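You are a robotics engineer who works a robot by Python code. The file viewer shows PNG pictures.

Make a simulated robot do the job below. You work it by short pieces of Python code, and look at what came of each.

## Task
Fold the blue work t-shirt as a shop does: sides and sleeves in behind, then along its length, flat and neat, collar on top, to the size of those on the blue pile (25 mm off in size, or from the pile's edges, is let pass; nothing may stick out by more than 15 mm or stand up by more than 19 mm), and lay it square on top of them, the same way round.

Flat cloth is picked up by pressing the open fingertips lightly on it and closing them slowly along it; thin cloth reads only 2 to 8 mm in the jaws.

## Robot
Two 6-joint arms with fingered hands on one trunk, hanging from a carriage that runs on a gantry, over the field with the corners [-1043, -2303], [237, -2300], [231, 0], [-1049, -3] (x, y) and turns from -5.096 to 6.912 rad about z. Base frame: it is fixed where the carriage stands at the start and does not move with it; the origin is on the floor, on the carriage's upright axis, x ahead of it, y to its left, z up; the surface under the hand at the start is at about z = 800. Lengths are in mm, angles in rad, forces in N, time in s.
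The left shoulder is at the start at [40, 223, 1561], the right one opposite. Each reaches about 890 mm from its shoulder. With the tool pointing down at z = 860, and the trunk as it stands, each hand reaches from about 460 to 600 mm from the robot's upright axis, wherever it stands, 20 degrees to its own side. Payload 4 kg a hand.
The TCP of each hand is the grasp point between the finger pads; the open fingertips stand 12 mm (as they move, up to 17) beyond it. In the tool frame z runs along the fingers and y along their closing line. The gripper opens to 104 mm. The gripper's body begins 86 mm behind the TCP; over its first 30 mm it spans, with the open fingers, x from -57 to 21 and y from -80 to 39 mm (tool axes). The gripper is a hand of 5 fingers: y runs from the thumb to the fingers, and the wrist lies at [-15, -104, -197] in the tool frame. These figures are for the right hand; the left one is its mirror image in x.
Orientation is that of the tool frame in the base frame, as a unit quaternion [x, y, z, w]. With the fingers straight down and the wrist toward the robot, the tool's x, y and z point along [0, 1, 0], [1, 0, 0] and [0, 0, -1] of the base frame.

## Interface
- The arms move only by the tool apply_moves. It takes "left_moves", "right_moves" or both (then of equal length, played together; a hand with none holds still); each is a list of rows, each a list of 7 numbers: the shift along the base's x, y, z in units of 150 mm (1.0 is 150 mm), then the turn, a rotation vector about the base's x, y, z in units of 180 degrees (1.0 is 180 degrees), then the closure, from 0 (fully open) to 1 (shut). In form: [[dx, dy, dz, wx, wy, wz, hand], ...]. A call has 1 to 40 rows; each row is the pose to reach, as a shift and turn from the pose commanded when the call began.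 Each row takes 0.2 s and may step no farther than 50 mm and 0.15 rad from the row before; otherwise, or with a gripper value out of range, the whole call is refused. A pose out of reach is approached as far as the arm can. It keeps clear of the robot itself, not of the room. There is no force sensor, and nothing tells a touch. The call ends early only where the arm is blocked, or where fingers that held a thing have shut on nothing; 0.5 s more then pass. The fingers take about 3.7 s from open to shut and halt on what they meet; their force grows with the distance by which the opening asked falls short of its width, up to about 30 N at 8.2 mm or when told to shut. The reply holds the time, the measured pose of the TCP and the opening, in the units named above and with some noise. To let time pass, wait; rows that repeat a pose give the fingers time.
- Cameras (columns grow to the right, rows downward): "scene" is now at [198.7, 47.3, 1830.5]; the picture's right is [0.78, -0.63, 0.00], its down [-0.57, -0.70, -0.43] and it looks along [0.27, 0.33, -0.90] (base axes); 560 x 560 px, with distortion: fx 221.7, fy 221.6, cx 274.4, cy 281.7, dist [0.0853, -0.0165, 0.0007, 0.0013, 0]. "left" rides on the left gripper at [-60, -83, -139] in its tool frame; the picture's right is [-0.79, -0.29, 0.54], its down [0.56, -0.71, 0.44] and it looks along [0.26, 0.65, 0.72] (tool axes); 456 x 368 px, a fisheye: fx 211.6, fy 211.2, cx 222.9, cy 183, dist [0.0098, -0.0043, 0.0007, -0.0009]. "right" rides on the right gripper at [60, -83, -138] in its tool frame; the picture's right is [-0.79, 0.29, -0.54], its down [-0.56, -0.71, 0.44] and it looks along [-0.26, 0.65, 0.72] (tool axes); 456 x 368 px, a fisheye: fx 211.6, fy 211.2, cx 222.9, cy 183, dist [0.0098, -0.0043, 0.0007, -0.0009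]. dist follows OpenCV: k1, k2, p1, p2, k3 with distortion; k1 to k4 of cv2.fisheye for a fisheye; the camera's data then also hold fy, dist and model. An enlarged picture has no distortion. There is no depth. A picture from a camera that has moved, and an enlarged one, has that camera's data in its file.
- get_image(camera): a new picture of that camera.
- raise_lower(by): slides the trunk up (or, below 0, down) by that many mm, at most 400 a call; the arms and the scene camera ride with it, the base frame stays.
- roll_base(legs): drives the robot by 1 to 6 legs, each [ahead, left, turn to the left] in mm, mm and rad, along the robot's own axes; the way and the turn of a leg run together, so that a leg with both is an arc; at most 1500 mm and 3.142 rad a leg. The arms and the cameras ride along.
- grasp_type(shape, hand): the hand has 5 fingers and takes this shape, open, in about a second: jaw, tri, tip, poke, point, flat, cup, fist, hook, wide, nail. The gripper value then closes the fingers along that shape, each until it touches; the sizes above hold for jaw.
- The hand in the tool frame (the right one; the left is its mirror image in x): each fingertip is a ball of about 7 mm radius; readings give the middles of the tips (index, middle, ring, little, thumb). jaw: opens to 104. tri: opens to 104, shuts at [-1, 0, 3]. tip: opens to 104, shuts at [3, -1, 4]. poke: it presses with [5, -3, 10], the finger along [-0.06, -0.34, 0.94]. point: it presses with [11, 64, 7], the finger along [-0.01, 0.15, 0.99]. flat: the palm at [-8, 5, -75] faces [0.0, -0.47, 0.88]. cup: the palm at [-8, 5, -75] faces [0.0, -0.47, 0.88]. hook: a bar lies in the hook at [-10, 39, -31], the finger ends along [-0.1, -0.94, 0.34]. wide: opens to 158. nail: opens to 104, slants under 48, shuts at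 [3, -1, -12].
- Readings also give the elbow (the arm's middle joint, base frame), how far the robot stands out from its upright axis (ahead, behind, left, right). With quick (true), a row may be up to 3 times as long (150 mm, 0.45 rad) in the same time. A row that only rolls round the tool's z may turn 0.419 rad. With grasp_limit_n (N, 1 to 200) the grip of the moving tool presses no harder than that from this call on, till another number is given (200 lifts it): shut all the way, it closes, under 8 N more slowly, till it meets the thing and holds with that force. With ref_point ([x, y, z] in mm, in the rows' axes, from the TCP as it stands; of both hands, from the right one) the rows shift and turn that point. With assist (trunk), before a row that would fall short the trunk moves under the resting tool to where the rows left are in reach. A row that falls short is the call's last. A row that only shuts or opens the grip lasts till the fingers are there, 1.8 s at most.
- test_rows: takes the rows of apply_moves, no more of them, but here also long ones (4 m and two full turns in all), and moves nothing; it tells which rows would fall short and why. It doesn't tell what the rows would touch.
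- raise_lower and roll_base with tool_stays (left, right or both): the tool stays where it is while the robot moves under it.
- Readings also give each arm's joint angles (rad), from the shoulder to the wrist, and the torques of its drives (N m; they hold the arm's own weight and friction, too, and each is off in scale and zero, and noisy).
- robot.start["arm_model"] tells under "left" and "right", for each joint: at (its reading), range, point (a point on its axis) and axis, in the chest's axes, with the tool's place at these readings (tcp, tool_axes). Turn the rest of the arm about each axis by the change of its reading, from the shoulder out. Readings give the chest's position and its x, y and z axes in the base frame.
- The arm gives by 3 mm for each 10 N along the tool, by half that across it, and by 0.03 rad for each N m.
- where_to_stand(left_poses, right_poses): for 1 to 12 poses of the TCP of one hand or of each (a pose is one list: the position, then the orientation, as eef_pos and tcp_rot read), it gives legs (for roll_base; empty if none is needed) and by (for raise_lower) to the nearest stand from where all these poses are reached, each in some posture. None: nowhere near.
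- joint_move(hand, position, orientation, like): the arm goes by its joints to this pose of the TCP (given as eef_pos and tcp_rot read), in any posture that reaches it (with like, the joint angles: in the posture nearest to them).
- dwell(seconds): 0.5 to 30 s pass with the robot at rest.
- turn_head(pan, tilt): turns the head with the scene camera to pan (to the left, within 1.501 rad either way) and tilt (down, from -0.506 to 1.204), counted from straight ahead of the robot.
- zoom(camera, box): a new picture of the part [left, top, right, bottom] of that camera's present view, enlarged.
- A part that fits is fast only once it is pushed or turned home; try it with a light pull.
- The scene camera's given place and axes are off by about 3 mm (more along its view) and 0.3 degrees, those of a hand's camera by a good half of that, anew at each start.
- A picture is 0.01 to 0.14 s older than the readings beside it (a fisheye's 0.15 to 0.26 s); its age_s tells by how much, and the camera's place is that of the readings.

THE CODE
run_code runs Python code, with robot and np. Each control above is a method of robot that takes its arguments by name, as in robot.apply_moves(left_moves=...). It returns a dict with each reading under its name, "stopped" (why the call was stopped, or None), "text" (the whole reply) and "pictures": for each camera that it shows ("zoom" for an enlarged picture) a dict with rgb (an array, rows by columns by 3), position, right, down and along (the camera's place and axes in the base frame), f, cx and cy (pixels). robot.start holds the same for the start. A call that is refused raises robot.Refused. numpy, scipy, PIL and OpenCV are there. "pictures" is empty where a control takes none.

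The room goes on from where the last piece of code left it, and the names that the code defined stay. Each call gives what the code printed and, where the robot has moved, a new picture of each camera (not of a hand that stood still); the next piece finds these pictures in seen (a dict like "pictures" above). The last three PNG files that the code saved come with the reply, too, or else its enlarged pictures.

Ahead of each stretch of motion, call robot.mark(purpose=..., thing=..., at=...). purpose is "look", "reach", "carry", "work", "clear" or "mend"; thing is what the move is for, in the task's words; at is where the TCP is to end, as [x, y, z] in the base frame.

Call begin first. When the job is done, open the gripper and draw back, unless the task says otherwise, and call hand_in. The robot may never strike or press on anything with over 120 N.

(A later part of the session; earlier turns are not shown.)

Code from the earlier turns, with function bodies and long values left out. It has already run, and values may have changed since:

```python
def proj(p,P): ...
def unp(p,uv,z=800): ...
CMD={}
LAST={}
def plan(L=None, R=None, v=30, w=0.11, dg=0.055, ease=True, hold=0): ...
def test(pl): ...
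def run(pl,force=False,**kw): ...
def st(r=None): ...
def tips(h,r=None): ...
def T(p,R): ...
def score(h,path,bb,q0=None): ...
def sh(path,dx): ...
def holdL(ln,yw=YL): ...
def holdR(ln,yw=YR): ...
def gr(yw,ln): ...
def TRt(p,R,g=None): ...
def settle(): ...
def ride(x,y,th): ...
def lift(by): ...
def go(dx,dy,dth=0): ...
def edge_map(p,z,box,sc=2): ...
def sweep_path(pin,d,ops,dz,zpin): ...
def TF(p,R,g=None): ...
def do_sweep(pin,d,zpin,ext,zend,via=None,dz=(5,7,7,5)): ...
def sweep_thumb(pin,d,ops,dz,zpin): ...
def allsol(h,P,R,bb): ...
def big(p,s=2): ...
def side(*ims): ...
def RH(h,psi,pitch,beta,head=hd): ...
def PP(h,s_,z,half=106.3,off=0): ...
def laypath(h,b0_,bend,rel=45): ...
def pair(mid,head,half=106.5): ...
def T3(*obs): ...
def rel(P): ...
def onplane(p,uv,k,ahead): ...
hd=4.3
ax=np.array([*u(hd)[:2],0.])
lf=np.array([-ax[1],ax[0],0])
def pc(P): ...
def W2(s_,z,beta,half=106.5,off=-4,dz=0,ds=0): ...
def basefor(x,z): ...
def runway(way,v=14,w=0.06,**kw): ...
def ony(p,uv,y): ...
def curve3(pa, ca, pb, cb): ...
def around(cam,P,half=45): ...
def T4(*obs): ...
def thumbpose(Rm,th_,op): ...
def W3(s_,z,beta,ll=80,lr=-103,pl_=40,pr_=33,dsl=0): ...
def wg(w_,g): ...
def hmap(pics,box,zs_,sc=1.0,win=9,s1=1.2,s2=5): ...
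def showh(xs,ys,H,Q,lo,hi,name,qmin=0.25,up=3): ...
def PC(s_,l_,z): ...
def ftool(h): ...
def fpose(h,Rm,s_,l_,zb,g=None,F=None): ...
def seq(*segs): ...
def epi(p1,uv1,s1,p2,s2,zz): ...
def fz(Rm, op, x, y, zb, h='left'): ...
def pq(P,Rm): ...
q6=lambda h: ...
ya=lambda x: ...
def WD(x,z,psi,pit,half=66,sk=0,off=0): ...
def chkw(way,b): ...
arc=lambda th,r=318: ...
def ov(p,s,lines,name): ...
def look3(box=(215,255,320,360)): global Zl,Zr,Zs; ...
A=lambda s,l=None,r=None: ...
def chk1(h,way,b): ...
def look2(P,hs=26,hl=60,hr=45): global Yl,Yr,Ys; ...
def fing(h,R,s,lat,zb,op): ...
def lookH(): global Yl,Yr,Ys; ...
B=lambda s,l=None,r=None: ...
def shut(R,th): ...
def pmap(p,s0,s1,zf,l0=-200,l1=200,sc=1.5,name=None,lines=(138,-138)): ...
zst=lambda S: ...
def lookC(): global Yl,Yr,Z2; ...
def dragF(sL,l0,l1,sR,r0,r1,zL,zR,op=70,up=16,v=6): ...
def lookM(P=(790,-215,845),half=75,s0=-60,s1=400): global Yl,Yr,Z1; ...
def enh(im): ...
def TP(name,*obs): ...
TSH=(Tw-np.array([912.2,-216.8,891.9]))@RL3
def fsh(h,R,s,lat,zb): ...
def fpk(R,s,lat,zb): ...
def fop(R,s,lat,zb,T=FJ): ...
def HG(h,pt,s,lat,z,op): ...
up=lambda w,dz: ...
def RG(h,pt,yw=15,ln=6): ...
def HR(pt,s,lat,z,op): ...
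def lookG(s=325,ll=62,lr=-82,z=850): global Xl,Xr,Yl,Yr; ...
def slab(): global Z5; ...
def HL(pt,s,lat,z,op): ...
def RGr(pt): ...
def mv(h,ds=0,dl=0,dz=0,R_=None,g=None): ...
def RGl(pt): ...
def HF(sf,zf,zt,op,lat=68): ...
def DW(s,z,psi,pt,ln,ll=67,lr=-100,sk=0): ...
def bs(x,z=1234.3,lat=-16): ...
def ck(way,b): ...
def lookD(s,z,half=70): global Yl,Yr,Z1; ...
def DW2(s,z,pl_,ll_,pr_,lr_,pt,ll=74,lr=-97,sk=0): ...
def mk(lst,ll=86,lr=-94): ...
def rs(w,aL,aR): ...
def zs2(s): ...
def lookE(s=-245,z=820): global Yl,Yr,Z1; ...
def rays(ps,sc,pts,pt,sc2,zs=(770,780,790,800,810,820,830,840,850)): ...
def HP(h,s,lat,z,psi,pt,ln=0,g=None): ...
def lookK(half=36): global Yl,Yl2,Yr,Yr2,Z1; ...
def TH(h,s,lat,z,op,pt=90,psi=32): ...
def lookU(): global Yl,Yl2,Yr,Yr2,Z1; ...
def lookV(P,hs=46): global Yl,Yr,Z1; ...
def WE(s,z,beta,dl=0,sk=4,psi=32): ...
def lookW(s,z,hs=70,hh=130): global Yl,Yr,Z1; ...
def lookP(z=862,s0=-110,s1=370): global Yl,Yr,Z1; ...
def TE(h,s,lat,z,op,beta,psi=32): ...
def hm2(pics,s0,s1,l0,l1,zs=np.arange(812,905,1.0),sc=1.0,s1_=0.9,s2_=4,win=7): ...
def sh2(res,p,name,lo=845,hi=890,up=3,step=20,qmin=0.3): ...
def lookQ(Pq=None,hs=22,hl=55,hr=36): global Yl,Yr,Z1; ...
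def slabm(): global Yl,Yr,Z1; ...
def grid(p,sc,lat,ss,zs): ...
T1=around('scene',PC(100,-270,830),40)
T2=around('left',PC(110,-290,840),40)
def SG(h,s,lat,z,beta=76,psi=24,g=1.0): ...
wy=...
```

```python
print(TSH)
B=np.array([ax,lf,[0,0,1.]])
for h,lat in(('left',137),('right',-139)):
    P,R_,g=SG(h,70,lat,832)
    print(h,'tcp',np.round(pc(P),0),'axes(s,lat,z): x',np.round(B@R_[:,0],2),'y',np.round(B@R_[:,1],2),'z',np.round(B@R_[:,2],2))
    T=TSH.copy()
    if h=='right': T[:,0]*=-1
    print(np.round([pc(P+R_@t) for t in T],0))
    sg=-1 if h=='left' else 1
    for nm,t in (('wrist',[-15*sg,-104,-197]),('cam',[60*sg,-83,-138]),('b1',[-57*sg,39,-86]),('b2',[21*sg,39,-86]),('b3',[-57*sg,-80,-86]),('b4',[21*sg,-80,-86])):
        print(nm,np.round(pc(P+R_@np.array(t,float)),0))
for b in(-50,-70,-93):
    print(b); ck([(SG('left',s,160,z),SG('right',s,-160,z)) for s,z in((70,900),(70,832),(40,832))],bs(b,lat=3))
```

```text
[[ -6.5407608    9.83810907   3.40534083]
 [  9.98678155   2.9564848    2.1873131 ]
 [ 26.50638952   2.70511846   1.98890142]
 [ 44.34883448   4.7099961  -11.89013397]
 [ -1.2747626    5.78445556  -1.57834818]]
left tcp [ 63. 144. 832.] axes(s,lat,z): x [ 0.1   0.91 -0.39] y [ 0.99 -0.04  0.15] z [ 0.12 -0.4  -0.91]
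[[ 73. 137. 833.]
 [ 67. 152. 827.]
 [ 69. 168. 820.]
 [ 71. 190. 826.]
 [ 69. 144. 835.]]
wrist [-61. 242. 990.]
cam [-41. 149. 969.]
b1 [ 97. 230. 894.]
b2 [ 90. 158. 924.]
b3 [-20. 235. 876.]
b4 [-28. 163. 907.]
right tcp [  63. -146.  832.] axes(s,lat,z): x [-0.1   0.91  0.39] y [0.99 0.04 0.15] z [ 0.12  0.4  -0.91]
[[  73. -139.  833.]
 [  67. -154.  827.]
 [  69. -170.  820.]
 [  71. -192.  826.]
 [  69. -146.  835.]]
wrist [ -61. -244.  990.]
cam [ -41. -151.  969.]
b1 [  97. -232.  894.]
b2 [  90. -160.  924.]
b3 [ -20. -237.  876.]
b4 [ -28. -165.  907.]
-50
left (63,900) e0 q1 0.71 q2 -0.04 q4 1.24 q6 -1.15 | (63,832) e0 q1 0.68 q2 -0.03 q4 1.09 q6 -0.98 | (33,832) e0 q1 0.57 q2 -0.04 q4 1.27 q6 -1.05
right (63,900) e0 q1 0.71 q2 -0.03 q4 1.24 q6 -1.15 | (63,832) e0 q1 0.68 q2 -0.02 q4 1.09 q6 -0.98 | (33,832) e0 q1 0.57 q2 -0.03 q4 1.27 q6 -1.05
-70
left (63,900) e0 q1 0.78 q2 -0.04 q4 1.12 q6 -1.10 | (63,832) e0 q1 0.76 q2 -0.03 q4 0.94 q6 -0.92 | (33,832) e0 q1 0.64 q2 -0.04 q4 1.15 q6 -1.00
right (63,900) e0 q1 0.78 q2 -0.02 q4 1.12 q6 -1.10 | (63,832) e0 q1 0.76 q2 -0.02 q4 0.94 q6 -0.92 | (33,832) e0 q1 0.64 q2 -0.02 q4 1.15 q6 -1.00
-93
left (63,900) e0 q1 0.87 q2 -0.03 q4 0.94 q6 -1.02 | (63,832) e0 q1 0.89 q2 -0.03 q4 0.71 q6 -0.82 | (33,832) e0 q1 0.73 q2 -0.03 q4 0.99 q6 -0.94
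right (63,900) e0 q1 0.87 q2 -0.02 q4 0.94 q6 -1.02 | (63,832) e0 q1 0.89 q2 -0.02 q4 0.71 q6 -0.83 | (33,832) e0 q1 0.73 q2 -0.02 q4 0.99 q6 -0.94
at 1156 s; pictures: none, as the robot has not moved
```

```python
TOP=np.array([[11,58,3],[-10,59,4],[-31,59,0],[-55,55,-18],[0,-60,2.]]); TSR=np.array([[6,7,4],[-10,7,4],[-26,8,0],[-45,9,-12],[0,-8,3.]])
def tipm(h,P,R_,g):
    T=TOP+(TSR-TOP)*g
    if h=='left': T=T*np.array([-1,1,1])
    return P+T@R_.T
def SGg(h,s,lat,z,beta,psi,g): 
    p=SG(h,s,lat,z,beta,psi); return (p[0],p[1],g)
way=[(SGg('left',15,135,915,58,28,0.45),SGg('right',15,-133,915,58,28,0.45)),
     (SGg('left',66,162,900,76,24,0.95),SGg('right',66,-156,900,76,24,0.95)),
     (SG('left',72,162,870),SG('right',72,-156,870)),
     (SG('left',72,158,832),SG('right',72,-156,832))]
pl=plan(L=[w[0] for w in way],R=[w[1] for w in way],v=14,w=0.06)
print(len(pl['left']),test(pl))
for i in range(0,len(pl['left']),2):
    print(i,[ [tuple(np.round(pc(t)).astype(int).tolist()) for t in tipm(h,*pl[h][i])[[0,2,4]]] for h in('left','right')])
```

```text
23 ['every row is in reach']
0 [[(0, 88, 934), (15, 125, 923), (-77, 104, 855)], [(0, -86, 934), (15, -123, 923), (-77, -102, 855)]]
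2 [[(13, 102, 935), (26, 138, 923), (-62, 117, 869)], [(13, -101, 935), (26, -137, 923), (-62, -115, 869)]]
4 [[(24, 115, 934), (36, 151, 922), (-47, 129, 882)], [(24, -114, 934), (36, -150, 922), (-47, -127, 882)]]
6 [[(34, 126, 932), (44, 161, 920), (-32, 138, 891)], [(34, -125, 932), (44, -160, 920), (-32, -137, 891)]]
8 [[(43, 135, 927), (51, 169, 915), (-16, 146, 896)], [(43, -133, 927), (51, -167, 915), (-16, -144, 896)]]
10 [[(50, 143, 921), (57, 177, 910), (-1, 153, 900)], [(50, -139, 921), (57, -173, 910), (-1, -150, 900)]]
12 [[(56, 150, 916), (61, 183, 905), (14, 159, 902)], [(56, -146, 916), (62, -179, 905), (14, -155, 902)]]
14 [[(61, 156, 910), (66, 189, 900), (29, 165, 901)], [(61, -151, 910), (66, -183, 900), (29, -159, 901)]]
16 [[(67, 161, 903), (71, 193, 894), (45, 168, 898)], [(67, -155, 903), (71, -187, 894), (45, -162, 898)]]
18 [[(72, 162, 880), (75, 193, 871), (57, 169, 876)], [(72, -156, 880), (75, -187, 871), (57, -163, 876)]]
20 [[(72, 161, 852), (76, 192, 844), (58, 168, 849)], [(72, -156, 852), (76, -187, 844), (58, -162, 849)]]
22 [[(72, 158, 832), (76, 189, 823), (58, 164, 828)], [(72, -156, 832), (76, -187, 823), (58, -162, 828)]]
at 1156 s; pictures: scene
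```

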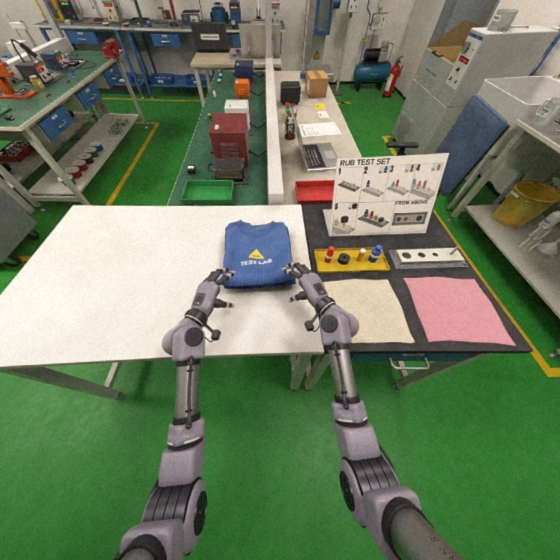

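```python
robot.mark(purpose='mend',thing='blue pile (lower shirt slid out of square)',at=[float(x) for x in SG('right',72,-156,832)[0]])
run(pl); st()
for h in('left','right'): print(h,np.round([pc(t) for t in tips(h)],0).tolist())
Z1=around('scene',PC(100,0,850),80)
big(Z1,1.8).save('/tmp/a.png')
Yl=around('left',PC(60,140,835),50); Yr=around('right',PC(60,-140,835),50)
side(big(Yl,1.8),big(Yr,1.8)).save('/tmp/b.png')
```

```text
left pos [657.6, -55.1, 832.9] err [1.  0.1 0.7] open 0.0 q [0.901, -0.026, 0.0, 0.684, 0.459, -0.812, -0.098] tq [25.98, -1.05, 0.11, 11.91, -0.63, 0.8, 0.0]
right pos [682.6, -382.7, 833.1] err [1.3 0.3 0.9] open 0.0 q [0.915, -0.026, 0.0, 0.658, 0.475, -0.799, -0.115] tq [17.48, -0.57, -0.46, 7.12, -0.63, 0.72, 0.17]
base [-9.3800e+01 -2.7420e+02  7.0000e-02  1.2343e+03] t 1160.8
left [[70.0, 158.0, 832.0], [71.0, 173.0, 825.0], [71.0, 189.0, 823.0], [74.0, 211.0, 827.0], [61.0, 165.0, 829.0]]
right [[67.0, -156.0, 832.0], [70.0, -170.0, 826.0], [72.0, -187.0, 823.0], [106.0, -213.0, 829.0], [58.0, -164.0, 829.0]]
at 1162 s; pictures: scene, right, left, a.png, b.png
```

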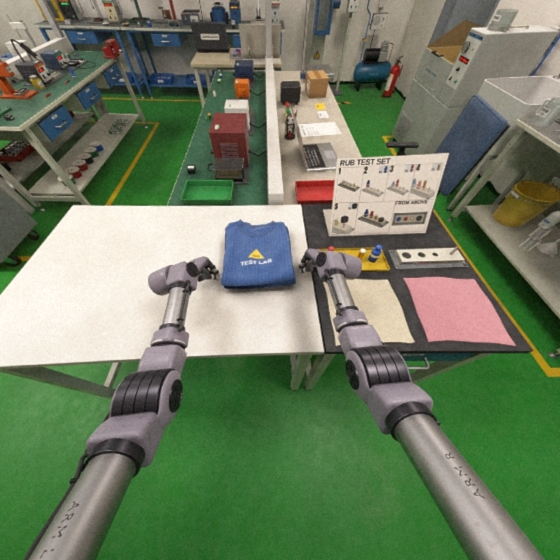

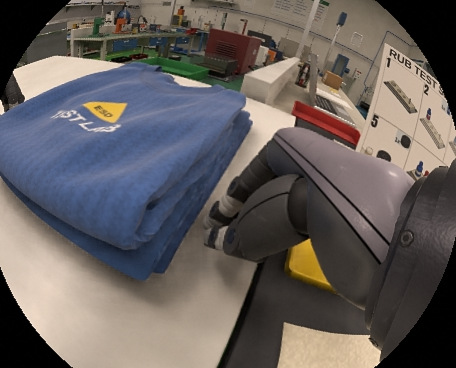

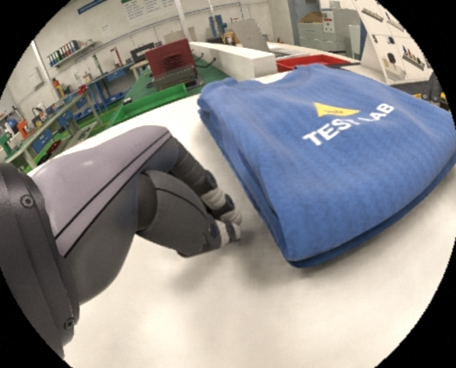

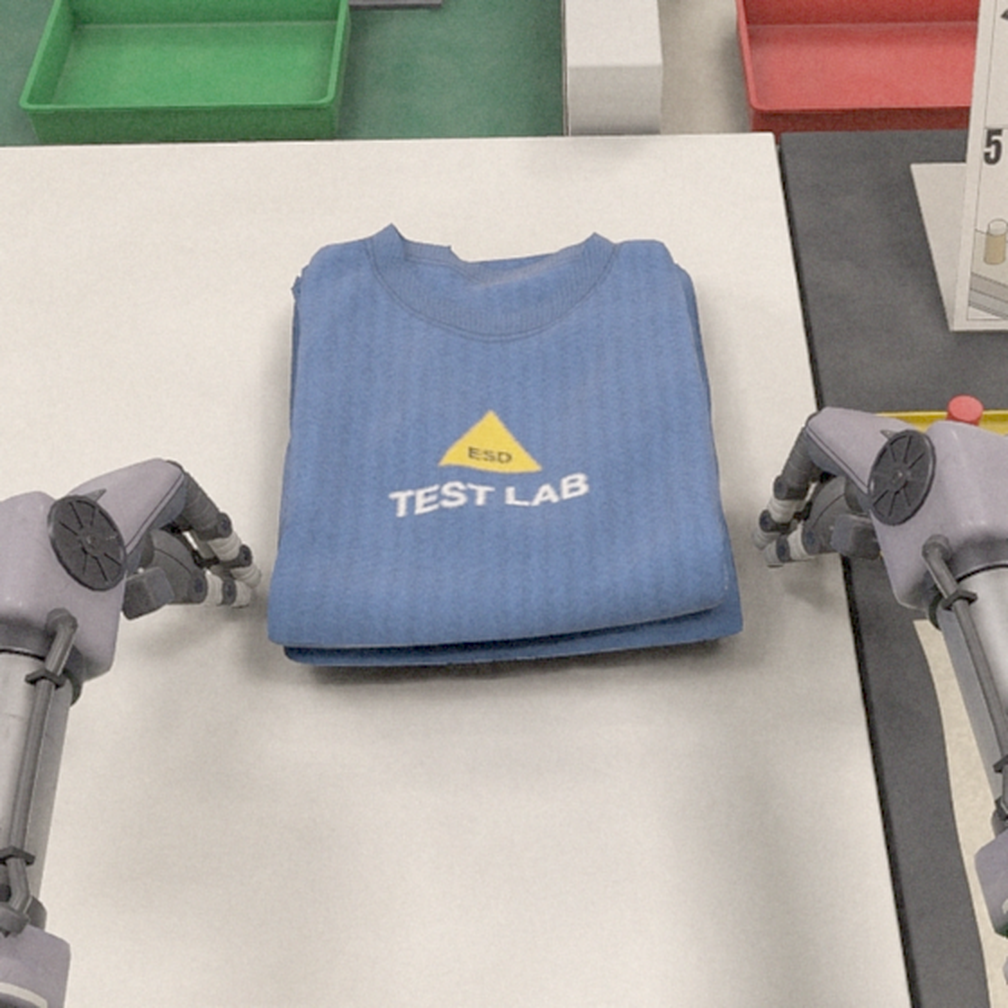

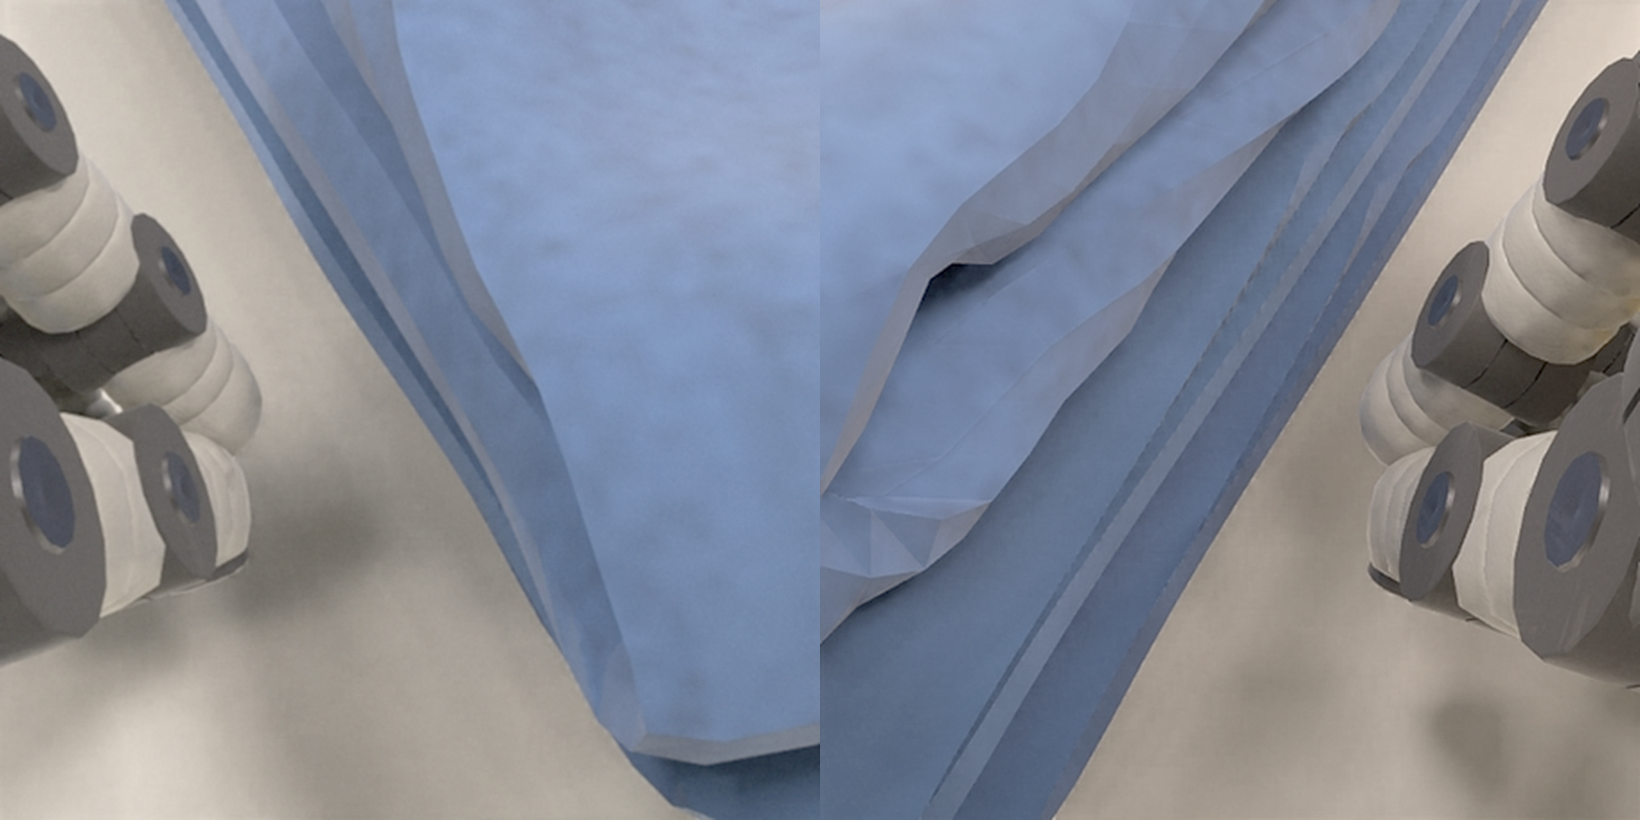

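```python
print(np.array(proj(Z1,PC(119,-289,882))).ravel()*1.8)
T0={h:np.array(LAST[h+'_joint torques']) for h in('left','right')}
def errp():
    for h in('left','right'):
        e=np.array(LAST[h+'_eef_pos'])-CMD[h]['P']; print(h,'err s,lat,z',np.round([e@ax,e@lf,e[2]],1),'tips',np.round([pc(t) for t in tips(h)[[0,1,4]]],0).tolist(),'dtq',np.round(np.array(LAST[h+'_joint torques'])-T0[h],2))
errp()
robot.mark(purpose='mend',thing='blue pile (lower shirt slid out of square)',at=[float(x) for x in SG('right',72,-138,833)[0]])
runway([(SG('left',72,138,833),SG('right',74,-138,833))],v=5)
errp()
Yl=around('left',PC(50,130,835),60); Yr=around('right',PC(50,-130,835),60)
side(big(Yl,1.8),big(Yr,1.8)).save('/tmp/b.png')
```

```text
[965.83958436 407.94374496]
left err s,lat,z [1.  0.  0.7] tips [[70.0, 158.0, 832.0], [71.0, 173.0, 825.0], [61.0, 165.0, 829.0]] dtq [0. 0. 0. 0. 0. 0. 0.]
right err s,lat,z [1.4 0.2 0.9] tips [[67.0, -156.0, 832.0], [70.0, -170.0, 826.0], [58.0, -164.0, 829.0]] dtq [0. 0. 0. 0. 0. 0. 0.]
left err s,lat,z [1.2 3.4 0.8] tips [[69.0, 141.0, 834.0], [71.0, 156.0, 826.0], [60.0, 149.0, 831.0]] dtq [ 1.5  -3.97  0.05 -0.56  1.29 -0.23  0.13]
right err s,lat,z [ 1.3 -2.9 -0.1] tips [[68.0, -143.0, 832.0], [72.0, -156.0, 826.0], [60.0, -149.0, 829.0]] dtq [ 0.34 -5.53  0.24 -1.12  1.22 -0.13  0.01]
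at 1163 s; pictures: scene, right, left, b.png
```

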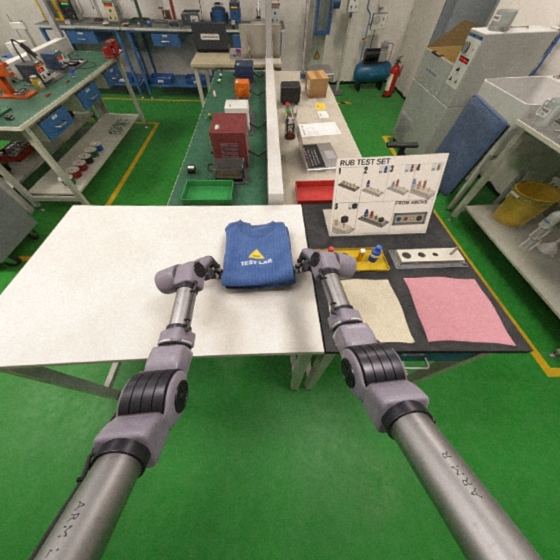

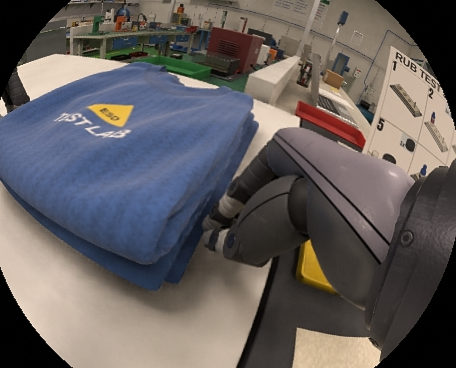

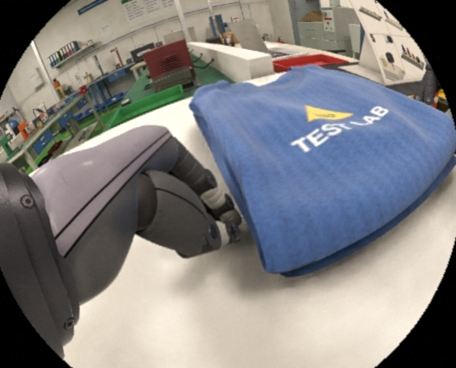

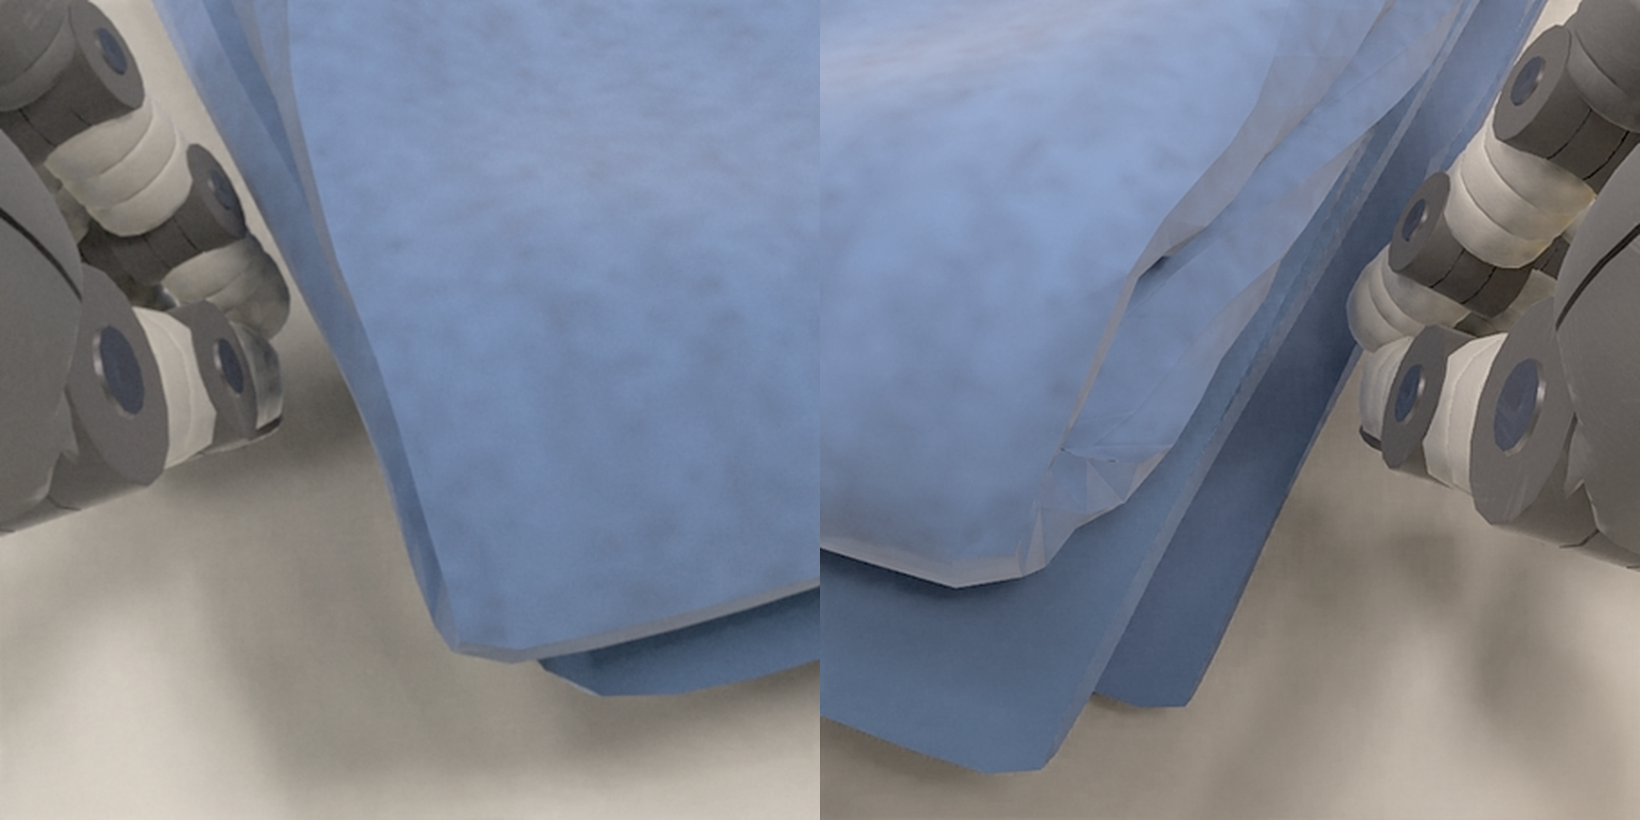

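```python
def corn():
    global Yl,Yr,Z1
    Yl=around('left',PC(20,130,835),70); Yr=around('right',PC(20,-130,835),70)
    a=big(Yl,1.8); b=big(Yr,1.8); side(a,b).save('/tmp/b.png')
    Z1=around('scene',PC(130,0,850),72)
    side(big(Z1,1.7),pmap(Z1,-90,380,831,sc=2.0)).save('/tmp/a.png')
print('before: lower corner',pc(unp(Yr,(np.array([1187,706])-[820,0])/1.8,811)),'top corner',pc(unp(Yr,(np.array([1042,770])-[820,0])/1.8,831)))
robot.mark(purpose='mend',thing='blue pile (lower shirt slid out of square)',at=[float(x) for x in SG('right',45,-137,831)[0]])
runway([(SG('left',71,137,831.5),SG('right',73,-137,831.5)),(SG('left',43,137,831),SG('right',45,-137,831))],v=4)
errp(); corn()
```

```text
before: lower corner [  18.  -136.9  811. ] top corner [ 7.000e-01 -1.286e+02  8.310e+02]
left err s,lat,z [0.7 0.3 0.2] tips [[38.0, 137.0, 831.0], [42.0, 152.0, 824.0], [36.0, 147.0, 829.0]] dtq [-0.62 -1.04  0.   -0.56  0.47 -0.18  0.05]
right err s,lat,z [ 1.  -0.1  1.1] tips [[40.0, -137.0, 832.0], [43.0, -152.0, 825.0], [32.0, -145.0, 829.0]] dtq [-0.48 -1.99 -0.05 -0.56  0.53  0.03  0.08]
at 1167 s; pictures: scene, right, left, b.png, a.png
```

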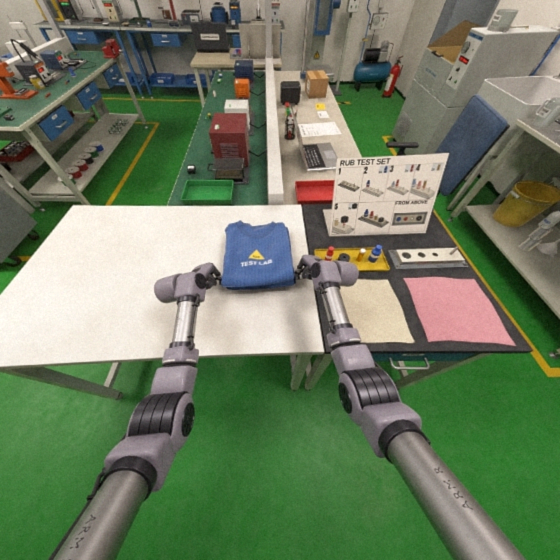

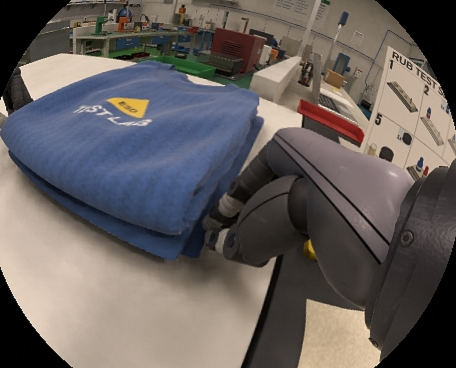

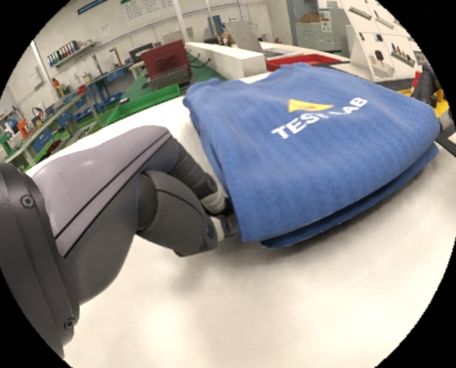

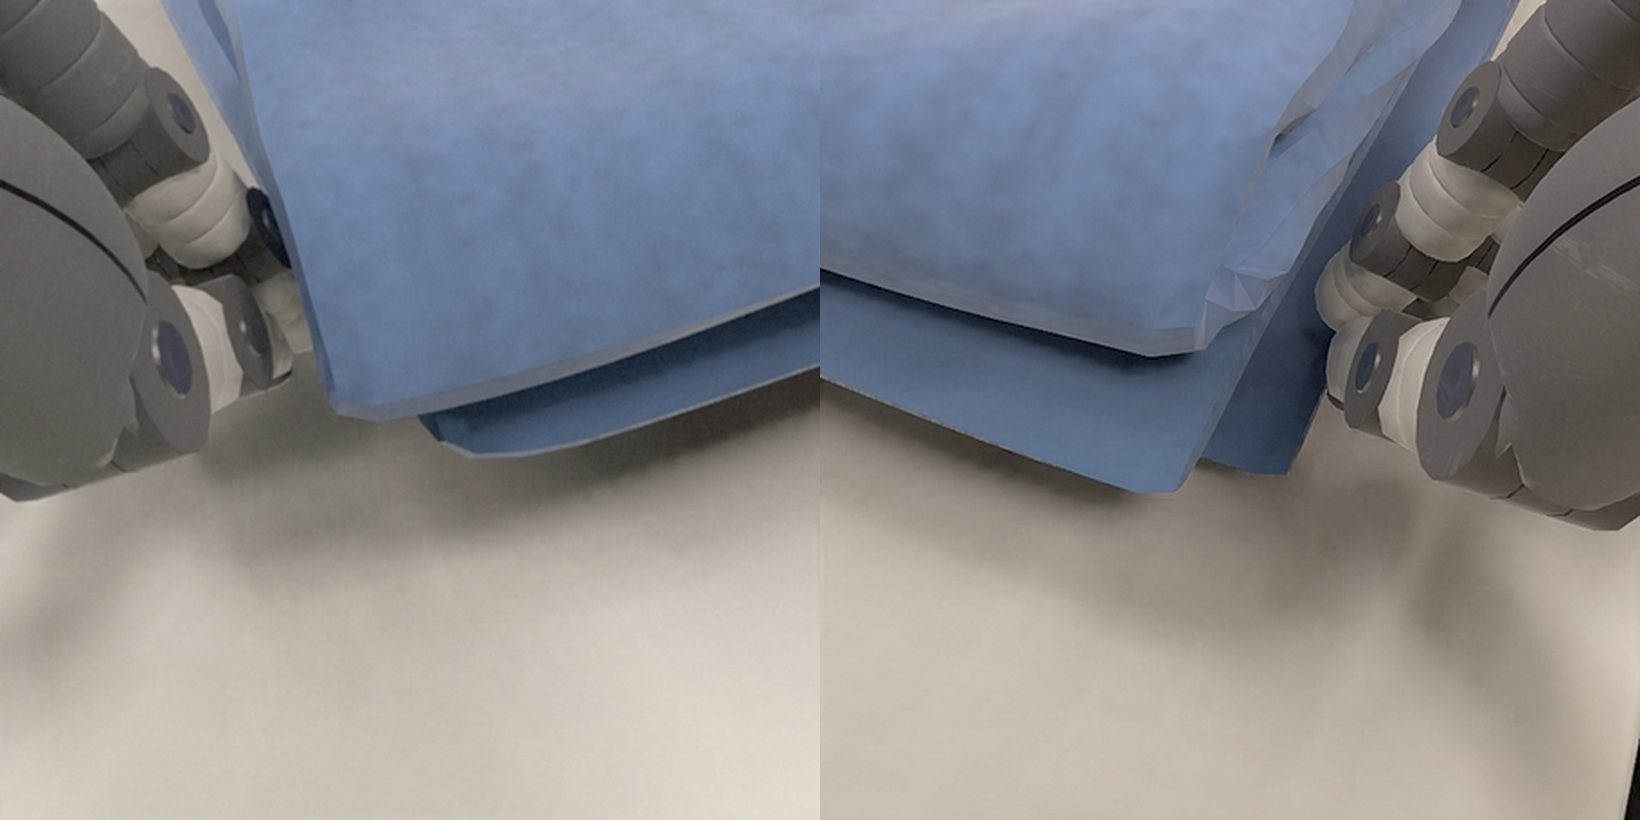

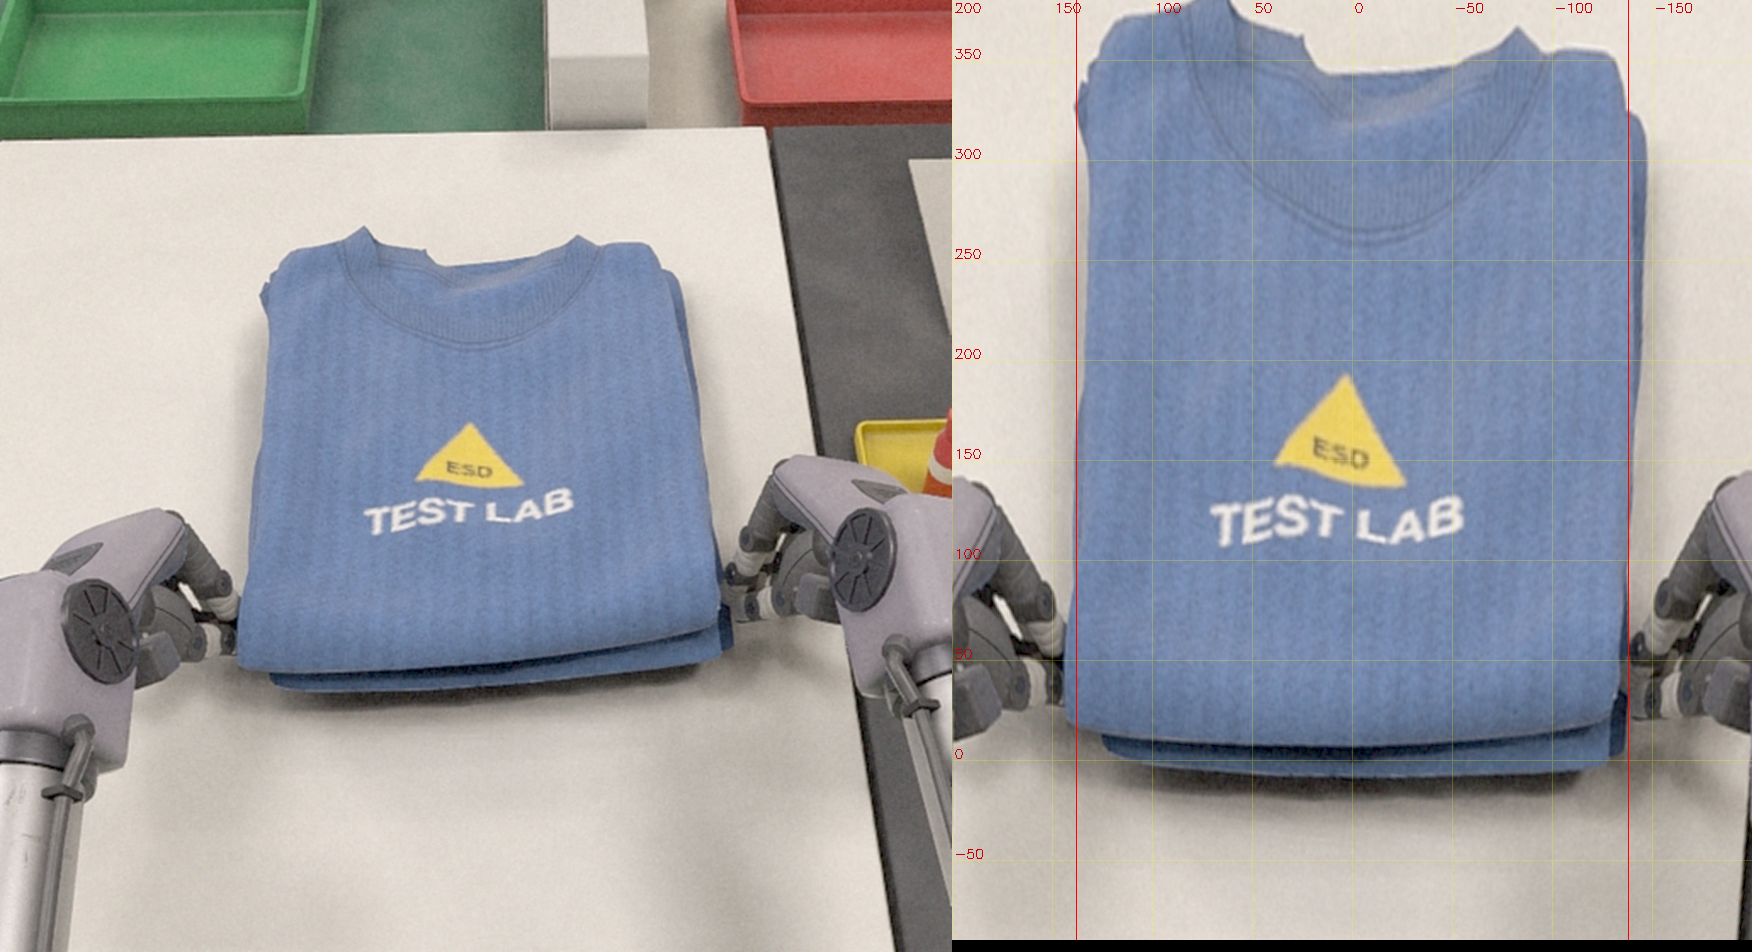

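```python
print('lower corner',pc(unp(Yr,(np.array([1285,474])-[820,0])/1.8,811)),'top corner',pc(unp(Yr,(np.array([1175,493])-[820,0])/1.8,831)),'top left',pc(unp(Yl,np.array([441,441])/1.8,831)))
robot.mark(purpose='mend',thing='blue pile (lower shirt slid out of square)',at=[float(x) for x in SG('right',45,-156,835)[0]])
runway([(SG('left',43,159,833),SG('right',45,-156,833))],v=6)
errp(); corn()
```

```text
lower corner [  16.  -137.6  811. ] top corner [  -2.8 -126.5  831. ] top left [  6.1 126.5 831. ]
left err s,lat,z [ 1.  -0.1  0.5] tips [[39.0, 159.0, 833.0], [42.0, 174.0, 826.0], [33.0, 167.0, 831.0]] dtq [-1.37  0.85  0.03 -0.18  0.11  0.09 -0.08]
right err s,lat,z [ 1.  -0.4  0.4] tips [[40.0, -156.0, 833.0], [43.0, -171.0, 826.0], [32.0, -164.0, 831.0]] dtq [-0.47 -0.35  0.05  0.36  0.12  0.09 -0.02]
at 1168 s; pictures: scene, right, left, b.png, a.png
```

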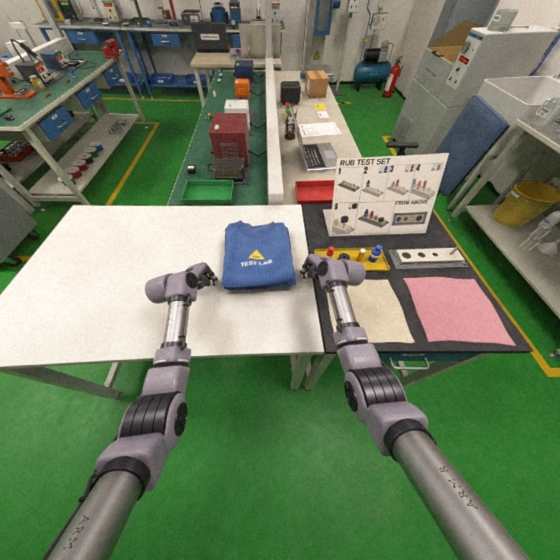

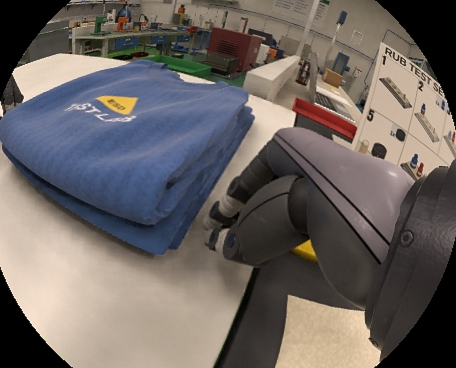

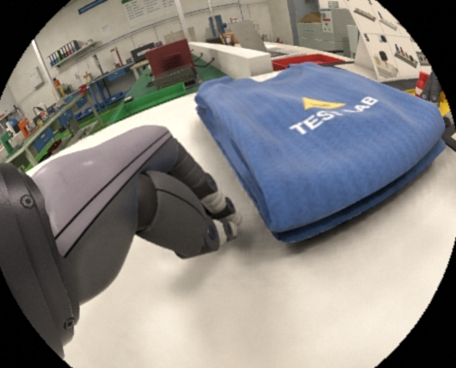

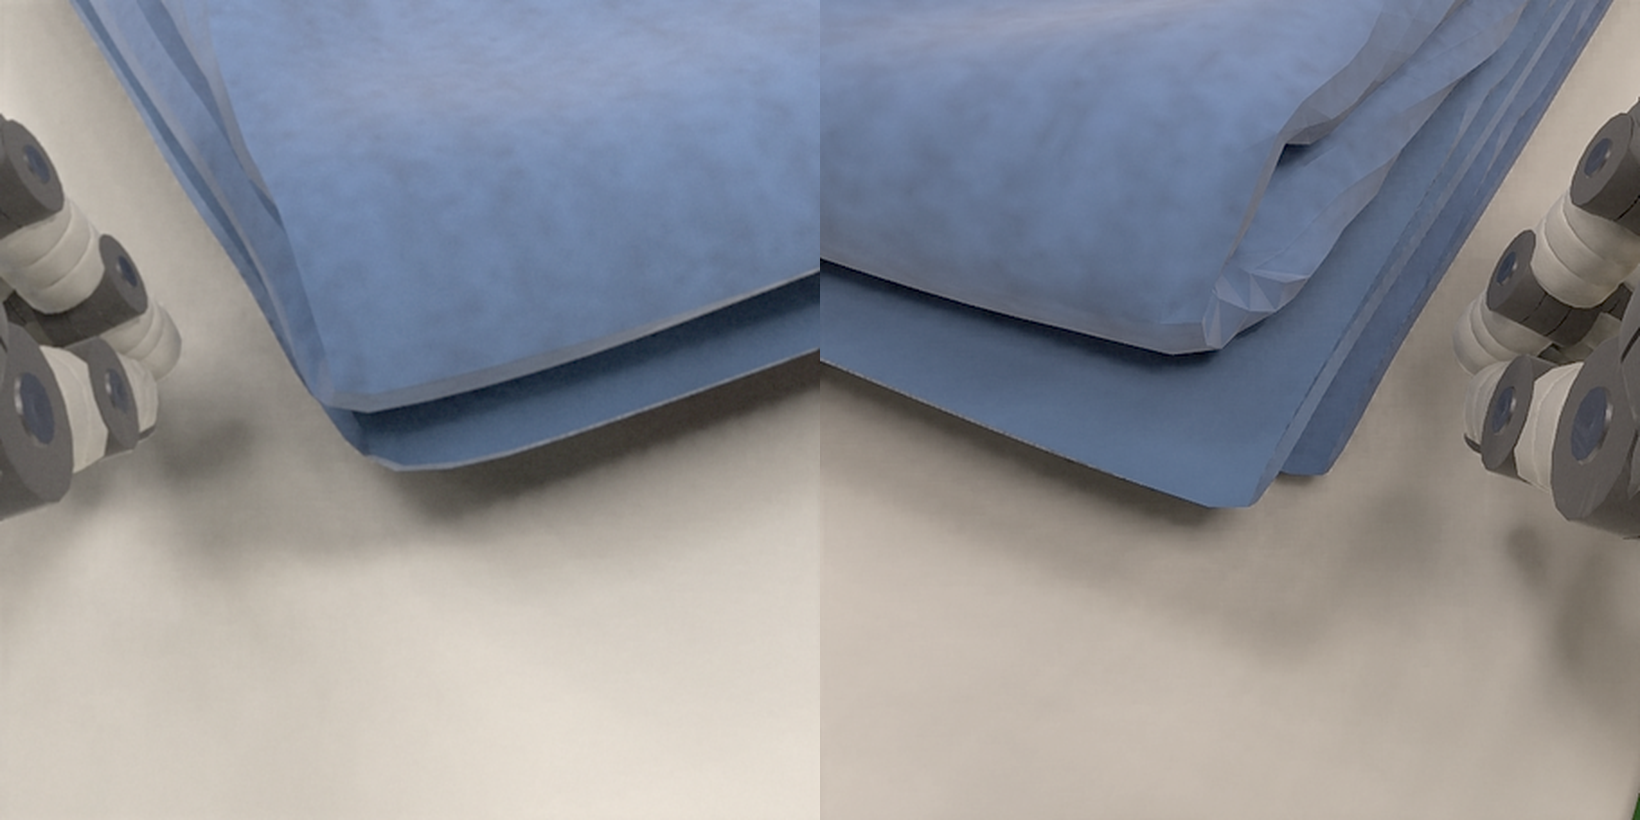

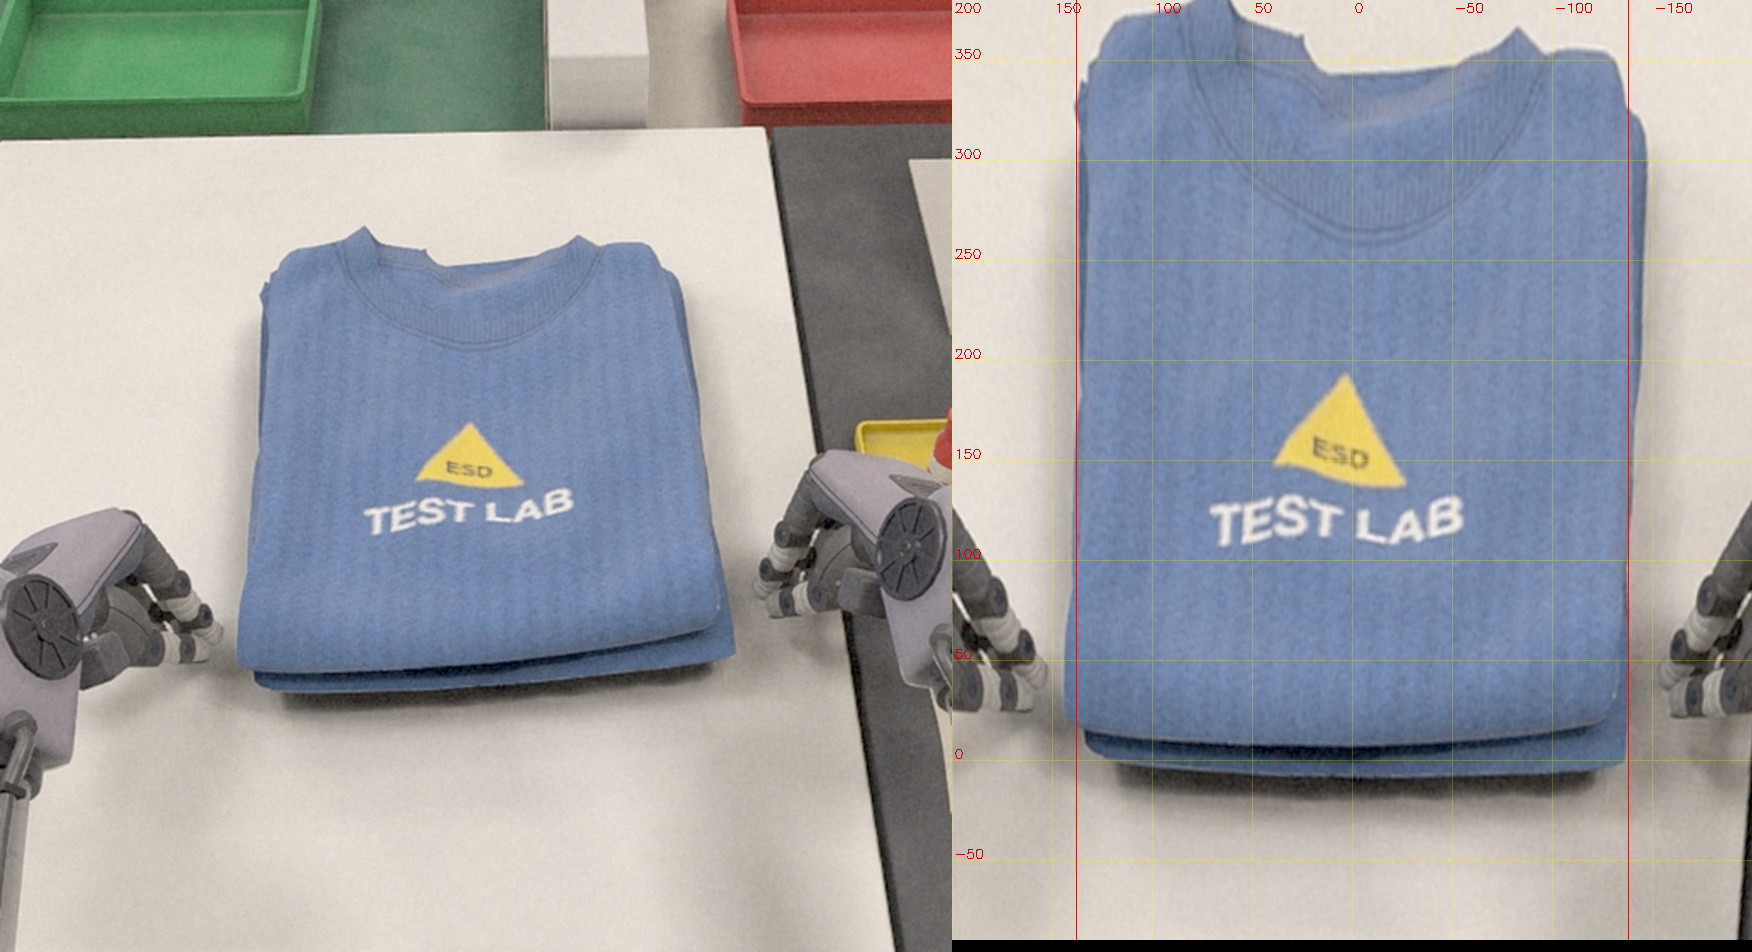

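```python
print('lower corner',pc(unp(Yr,(np.array([1322,475])-[820,0])/1.8,811)),'top corner',pc(unp(Yr,(np.array([1250,507])-[820,0])/1.8,831)),'top left',pc(unp(Yl,np.array([360,452])/1.8,831)))
SL2=lambda s,lat,z: SG('left',s,lat,z,76,34)
SR2=lambda s,lat,z: SG('right',s,lat,z,76,24)
way=[(SL2(74,156,833),SR2(75,-154,833)),(SL2(77,146,833),SR2(78,-146,833)),(SL2(77,136,833),SR2(78,-136,833))]
p1=plan(L=[w[0] for w in way],R=[w[1] for w in way],v=8,w=0.05); print(len(p1['left']),test(p1))
print(np.round([pc(t) for t in tipm('left',*way[-1][0])]))
robot.mark(purpose='mend',thing='blue pile (lower shirt slid out of square)',at=[float(x) for x in SR2(53,-130,833)[0]])
way+= [(SL2(70,133,833),SR2(71,-133,833)),(SL2(52,130,833),SR2(53,-130,833))]
runway(way,v=6,w=0.04)
errp(); corn()
```

```text
lower corner [  16.  -138.5  811. ] top corner [  -2.7 -135.5  831. ] top left [  7.5 135.6 831. ]
8 ['every row is in reach']
[[ 77. 136. 833.]
 [ 79. 149. 824.]
 [ 82. 165. 819.]
 [ 84. 187. 819.]
 [ 63. 142. 828.]]
left err s,lat,z [1.9 1.1 0.9] tips [[42.0, 134.0, 834.0], [55.0, 143.0, 824.0], [48.0, 143.0, 832.0]] dtq [-0.15 -1.98  0.11  0.36  1.23 -0.44  0.11]
right err s,lat,z [ 2.1 -1.7  0.8] tips [[50.0, -133.0, 834.0], [52.0, -146.0, 827.0], [40.0, -141.0, 830.0]] dtq [-0.22 -4.89  0.55 -0.82  1.01 -0.25  0.06]
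at 1172 s; pictures: scene, right, left, b.png, a.png
```

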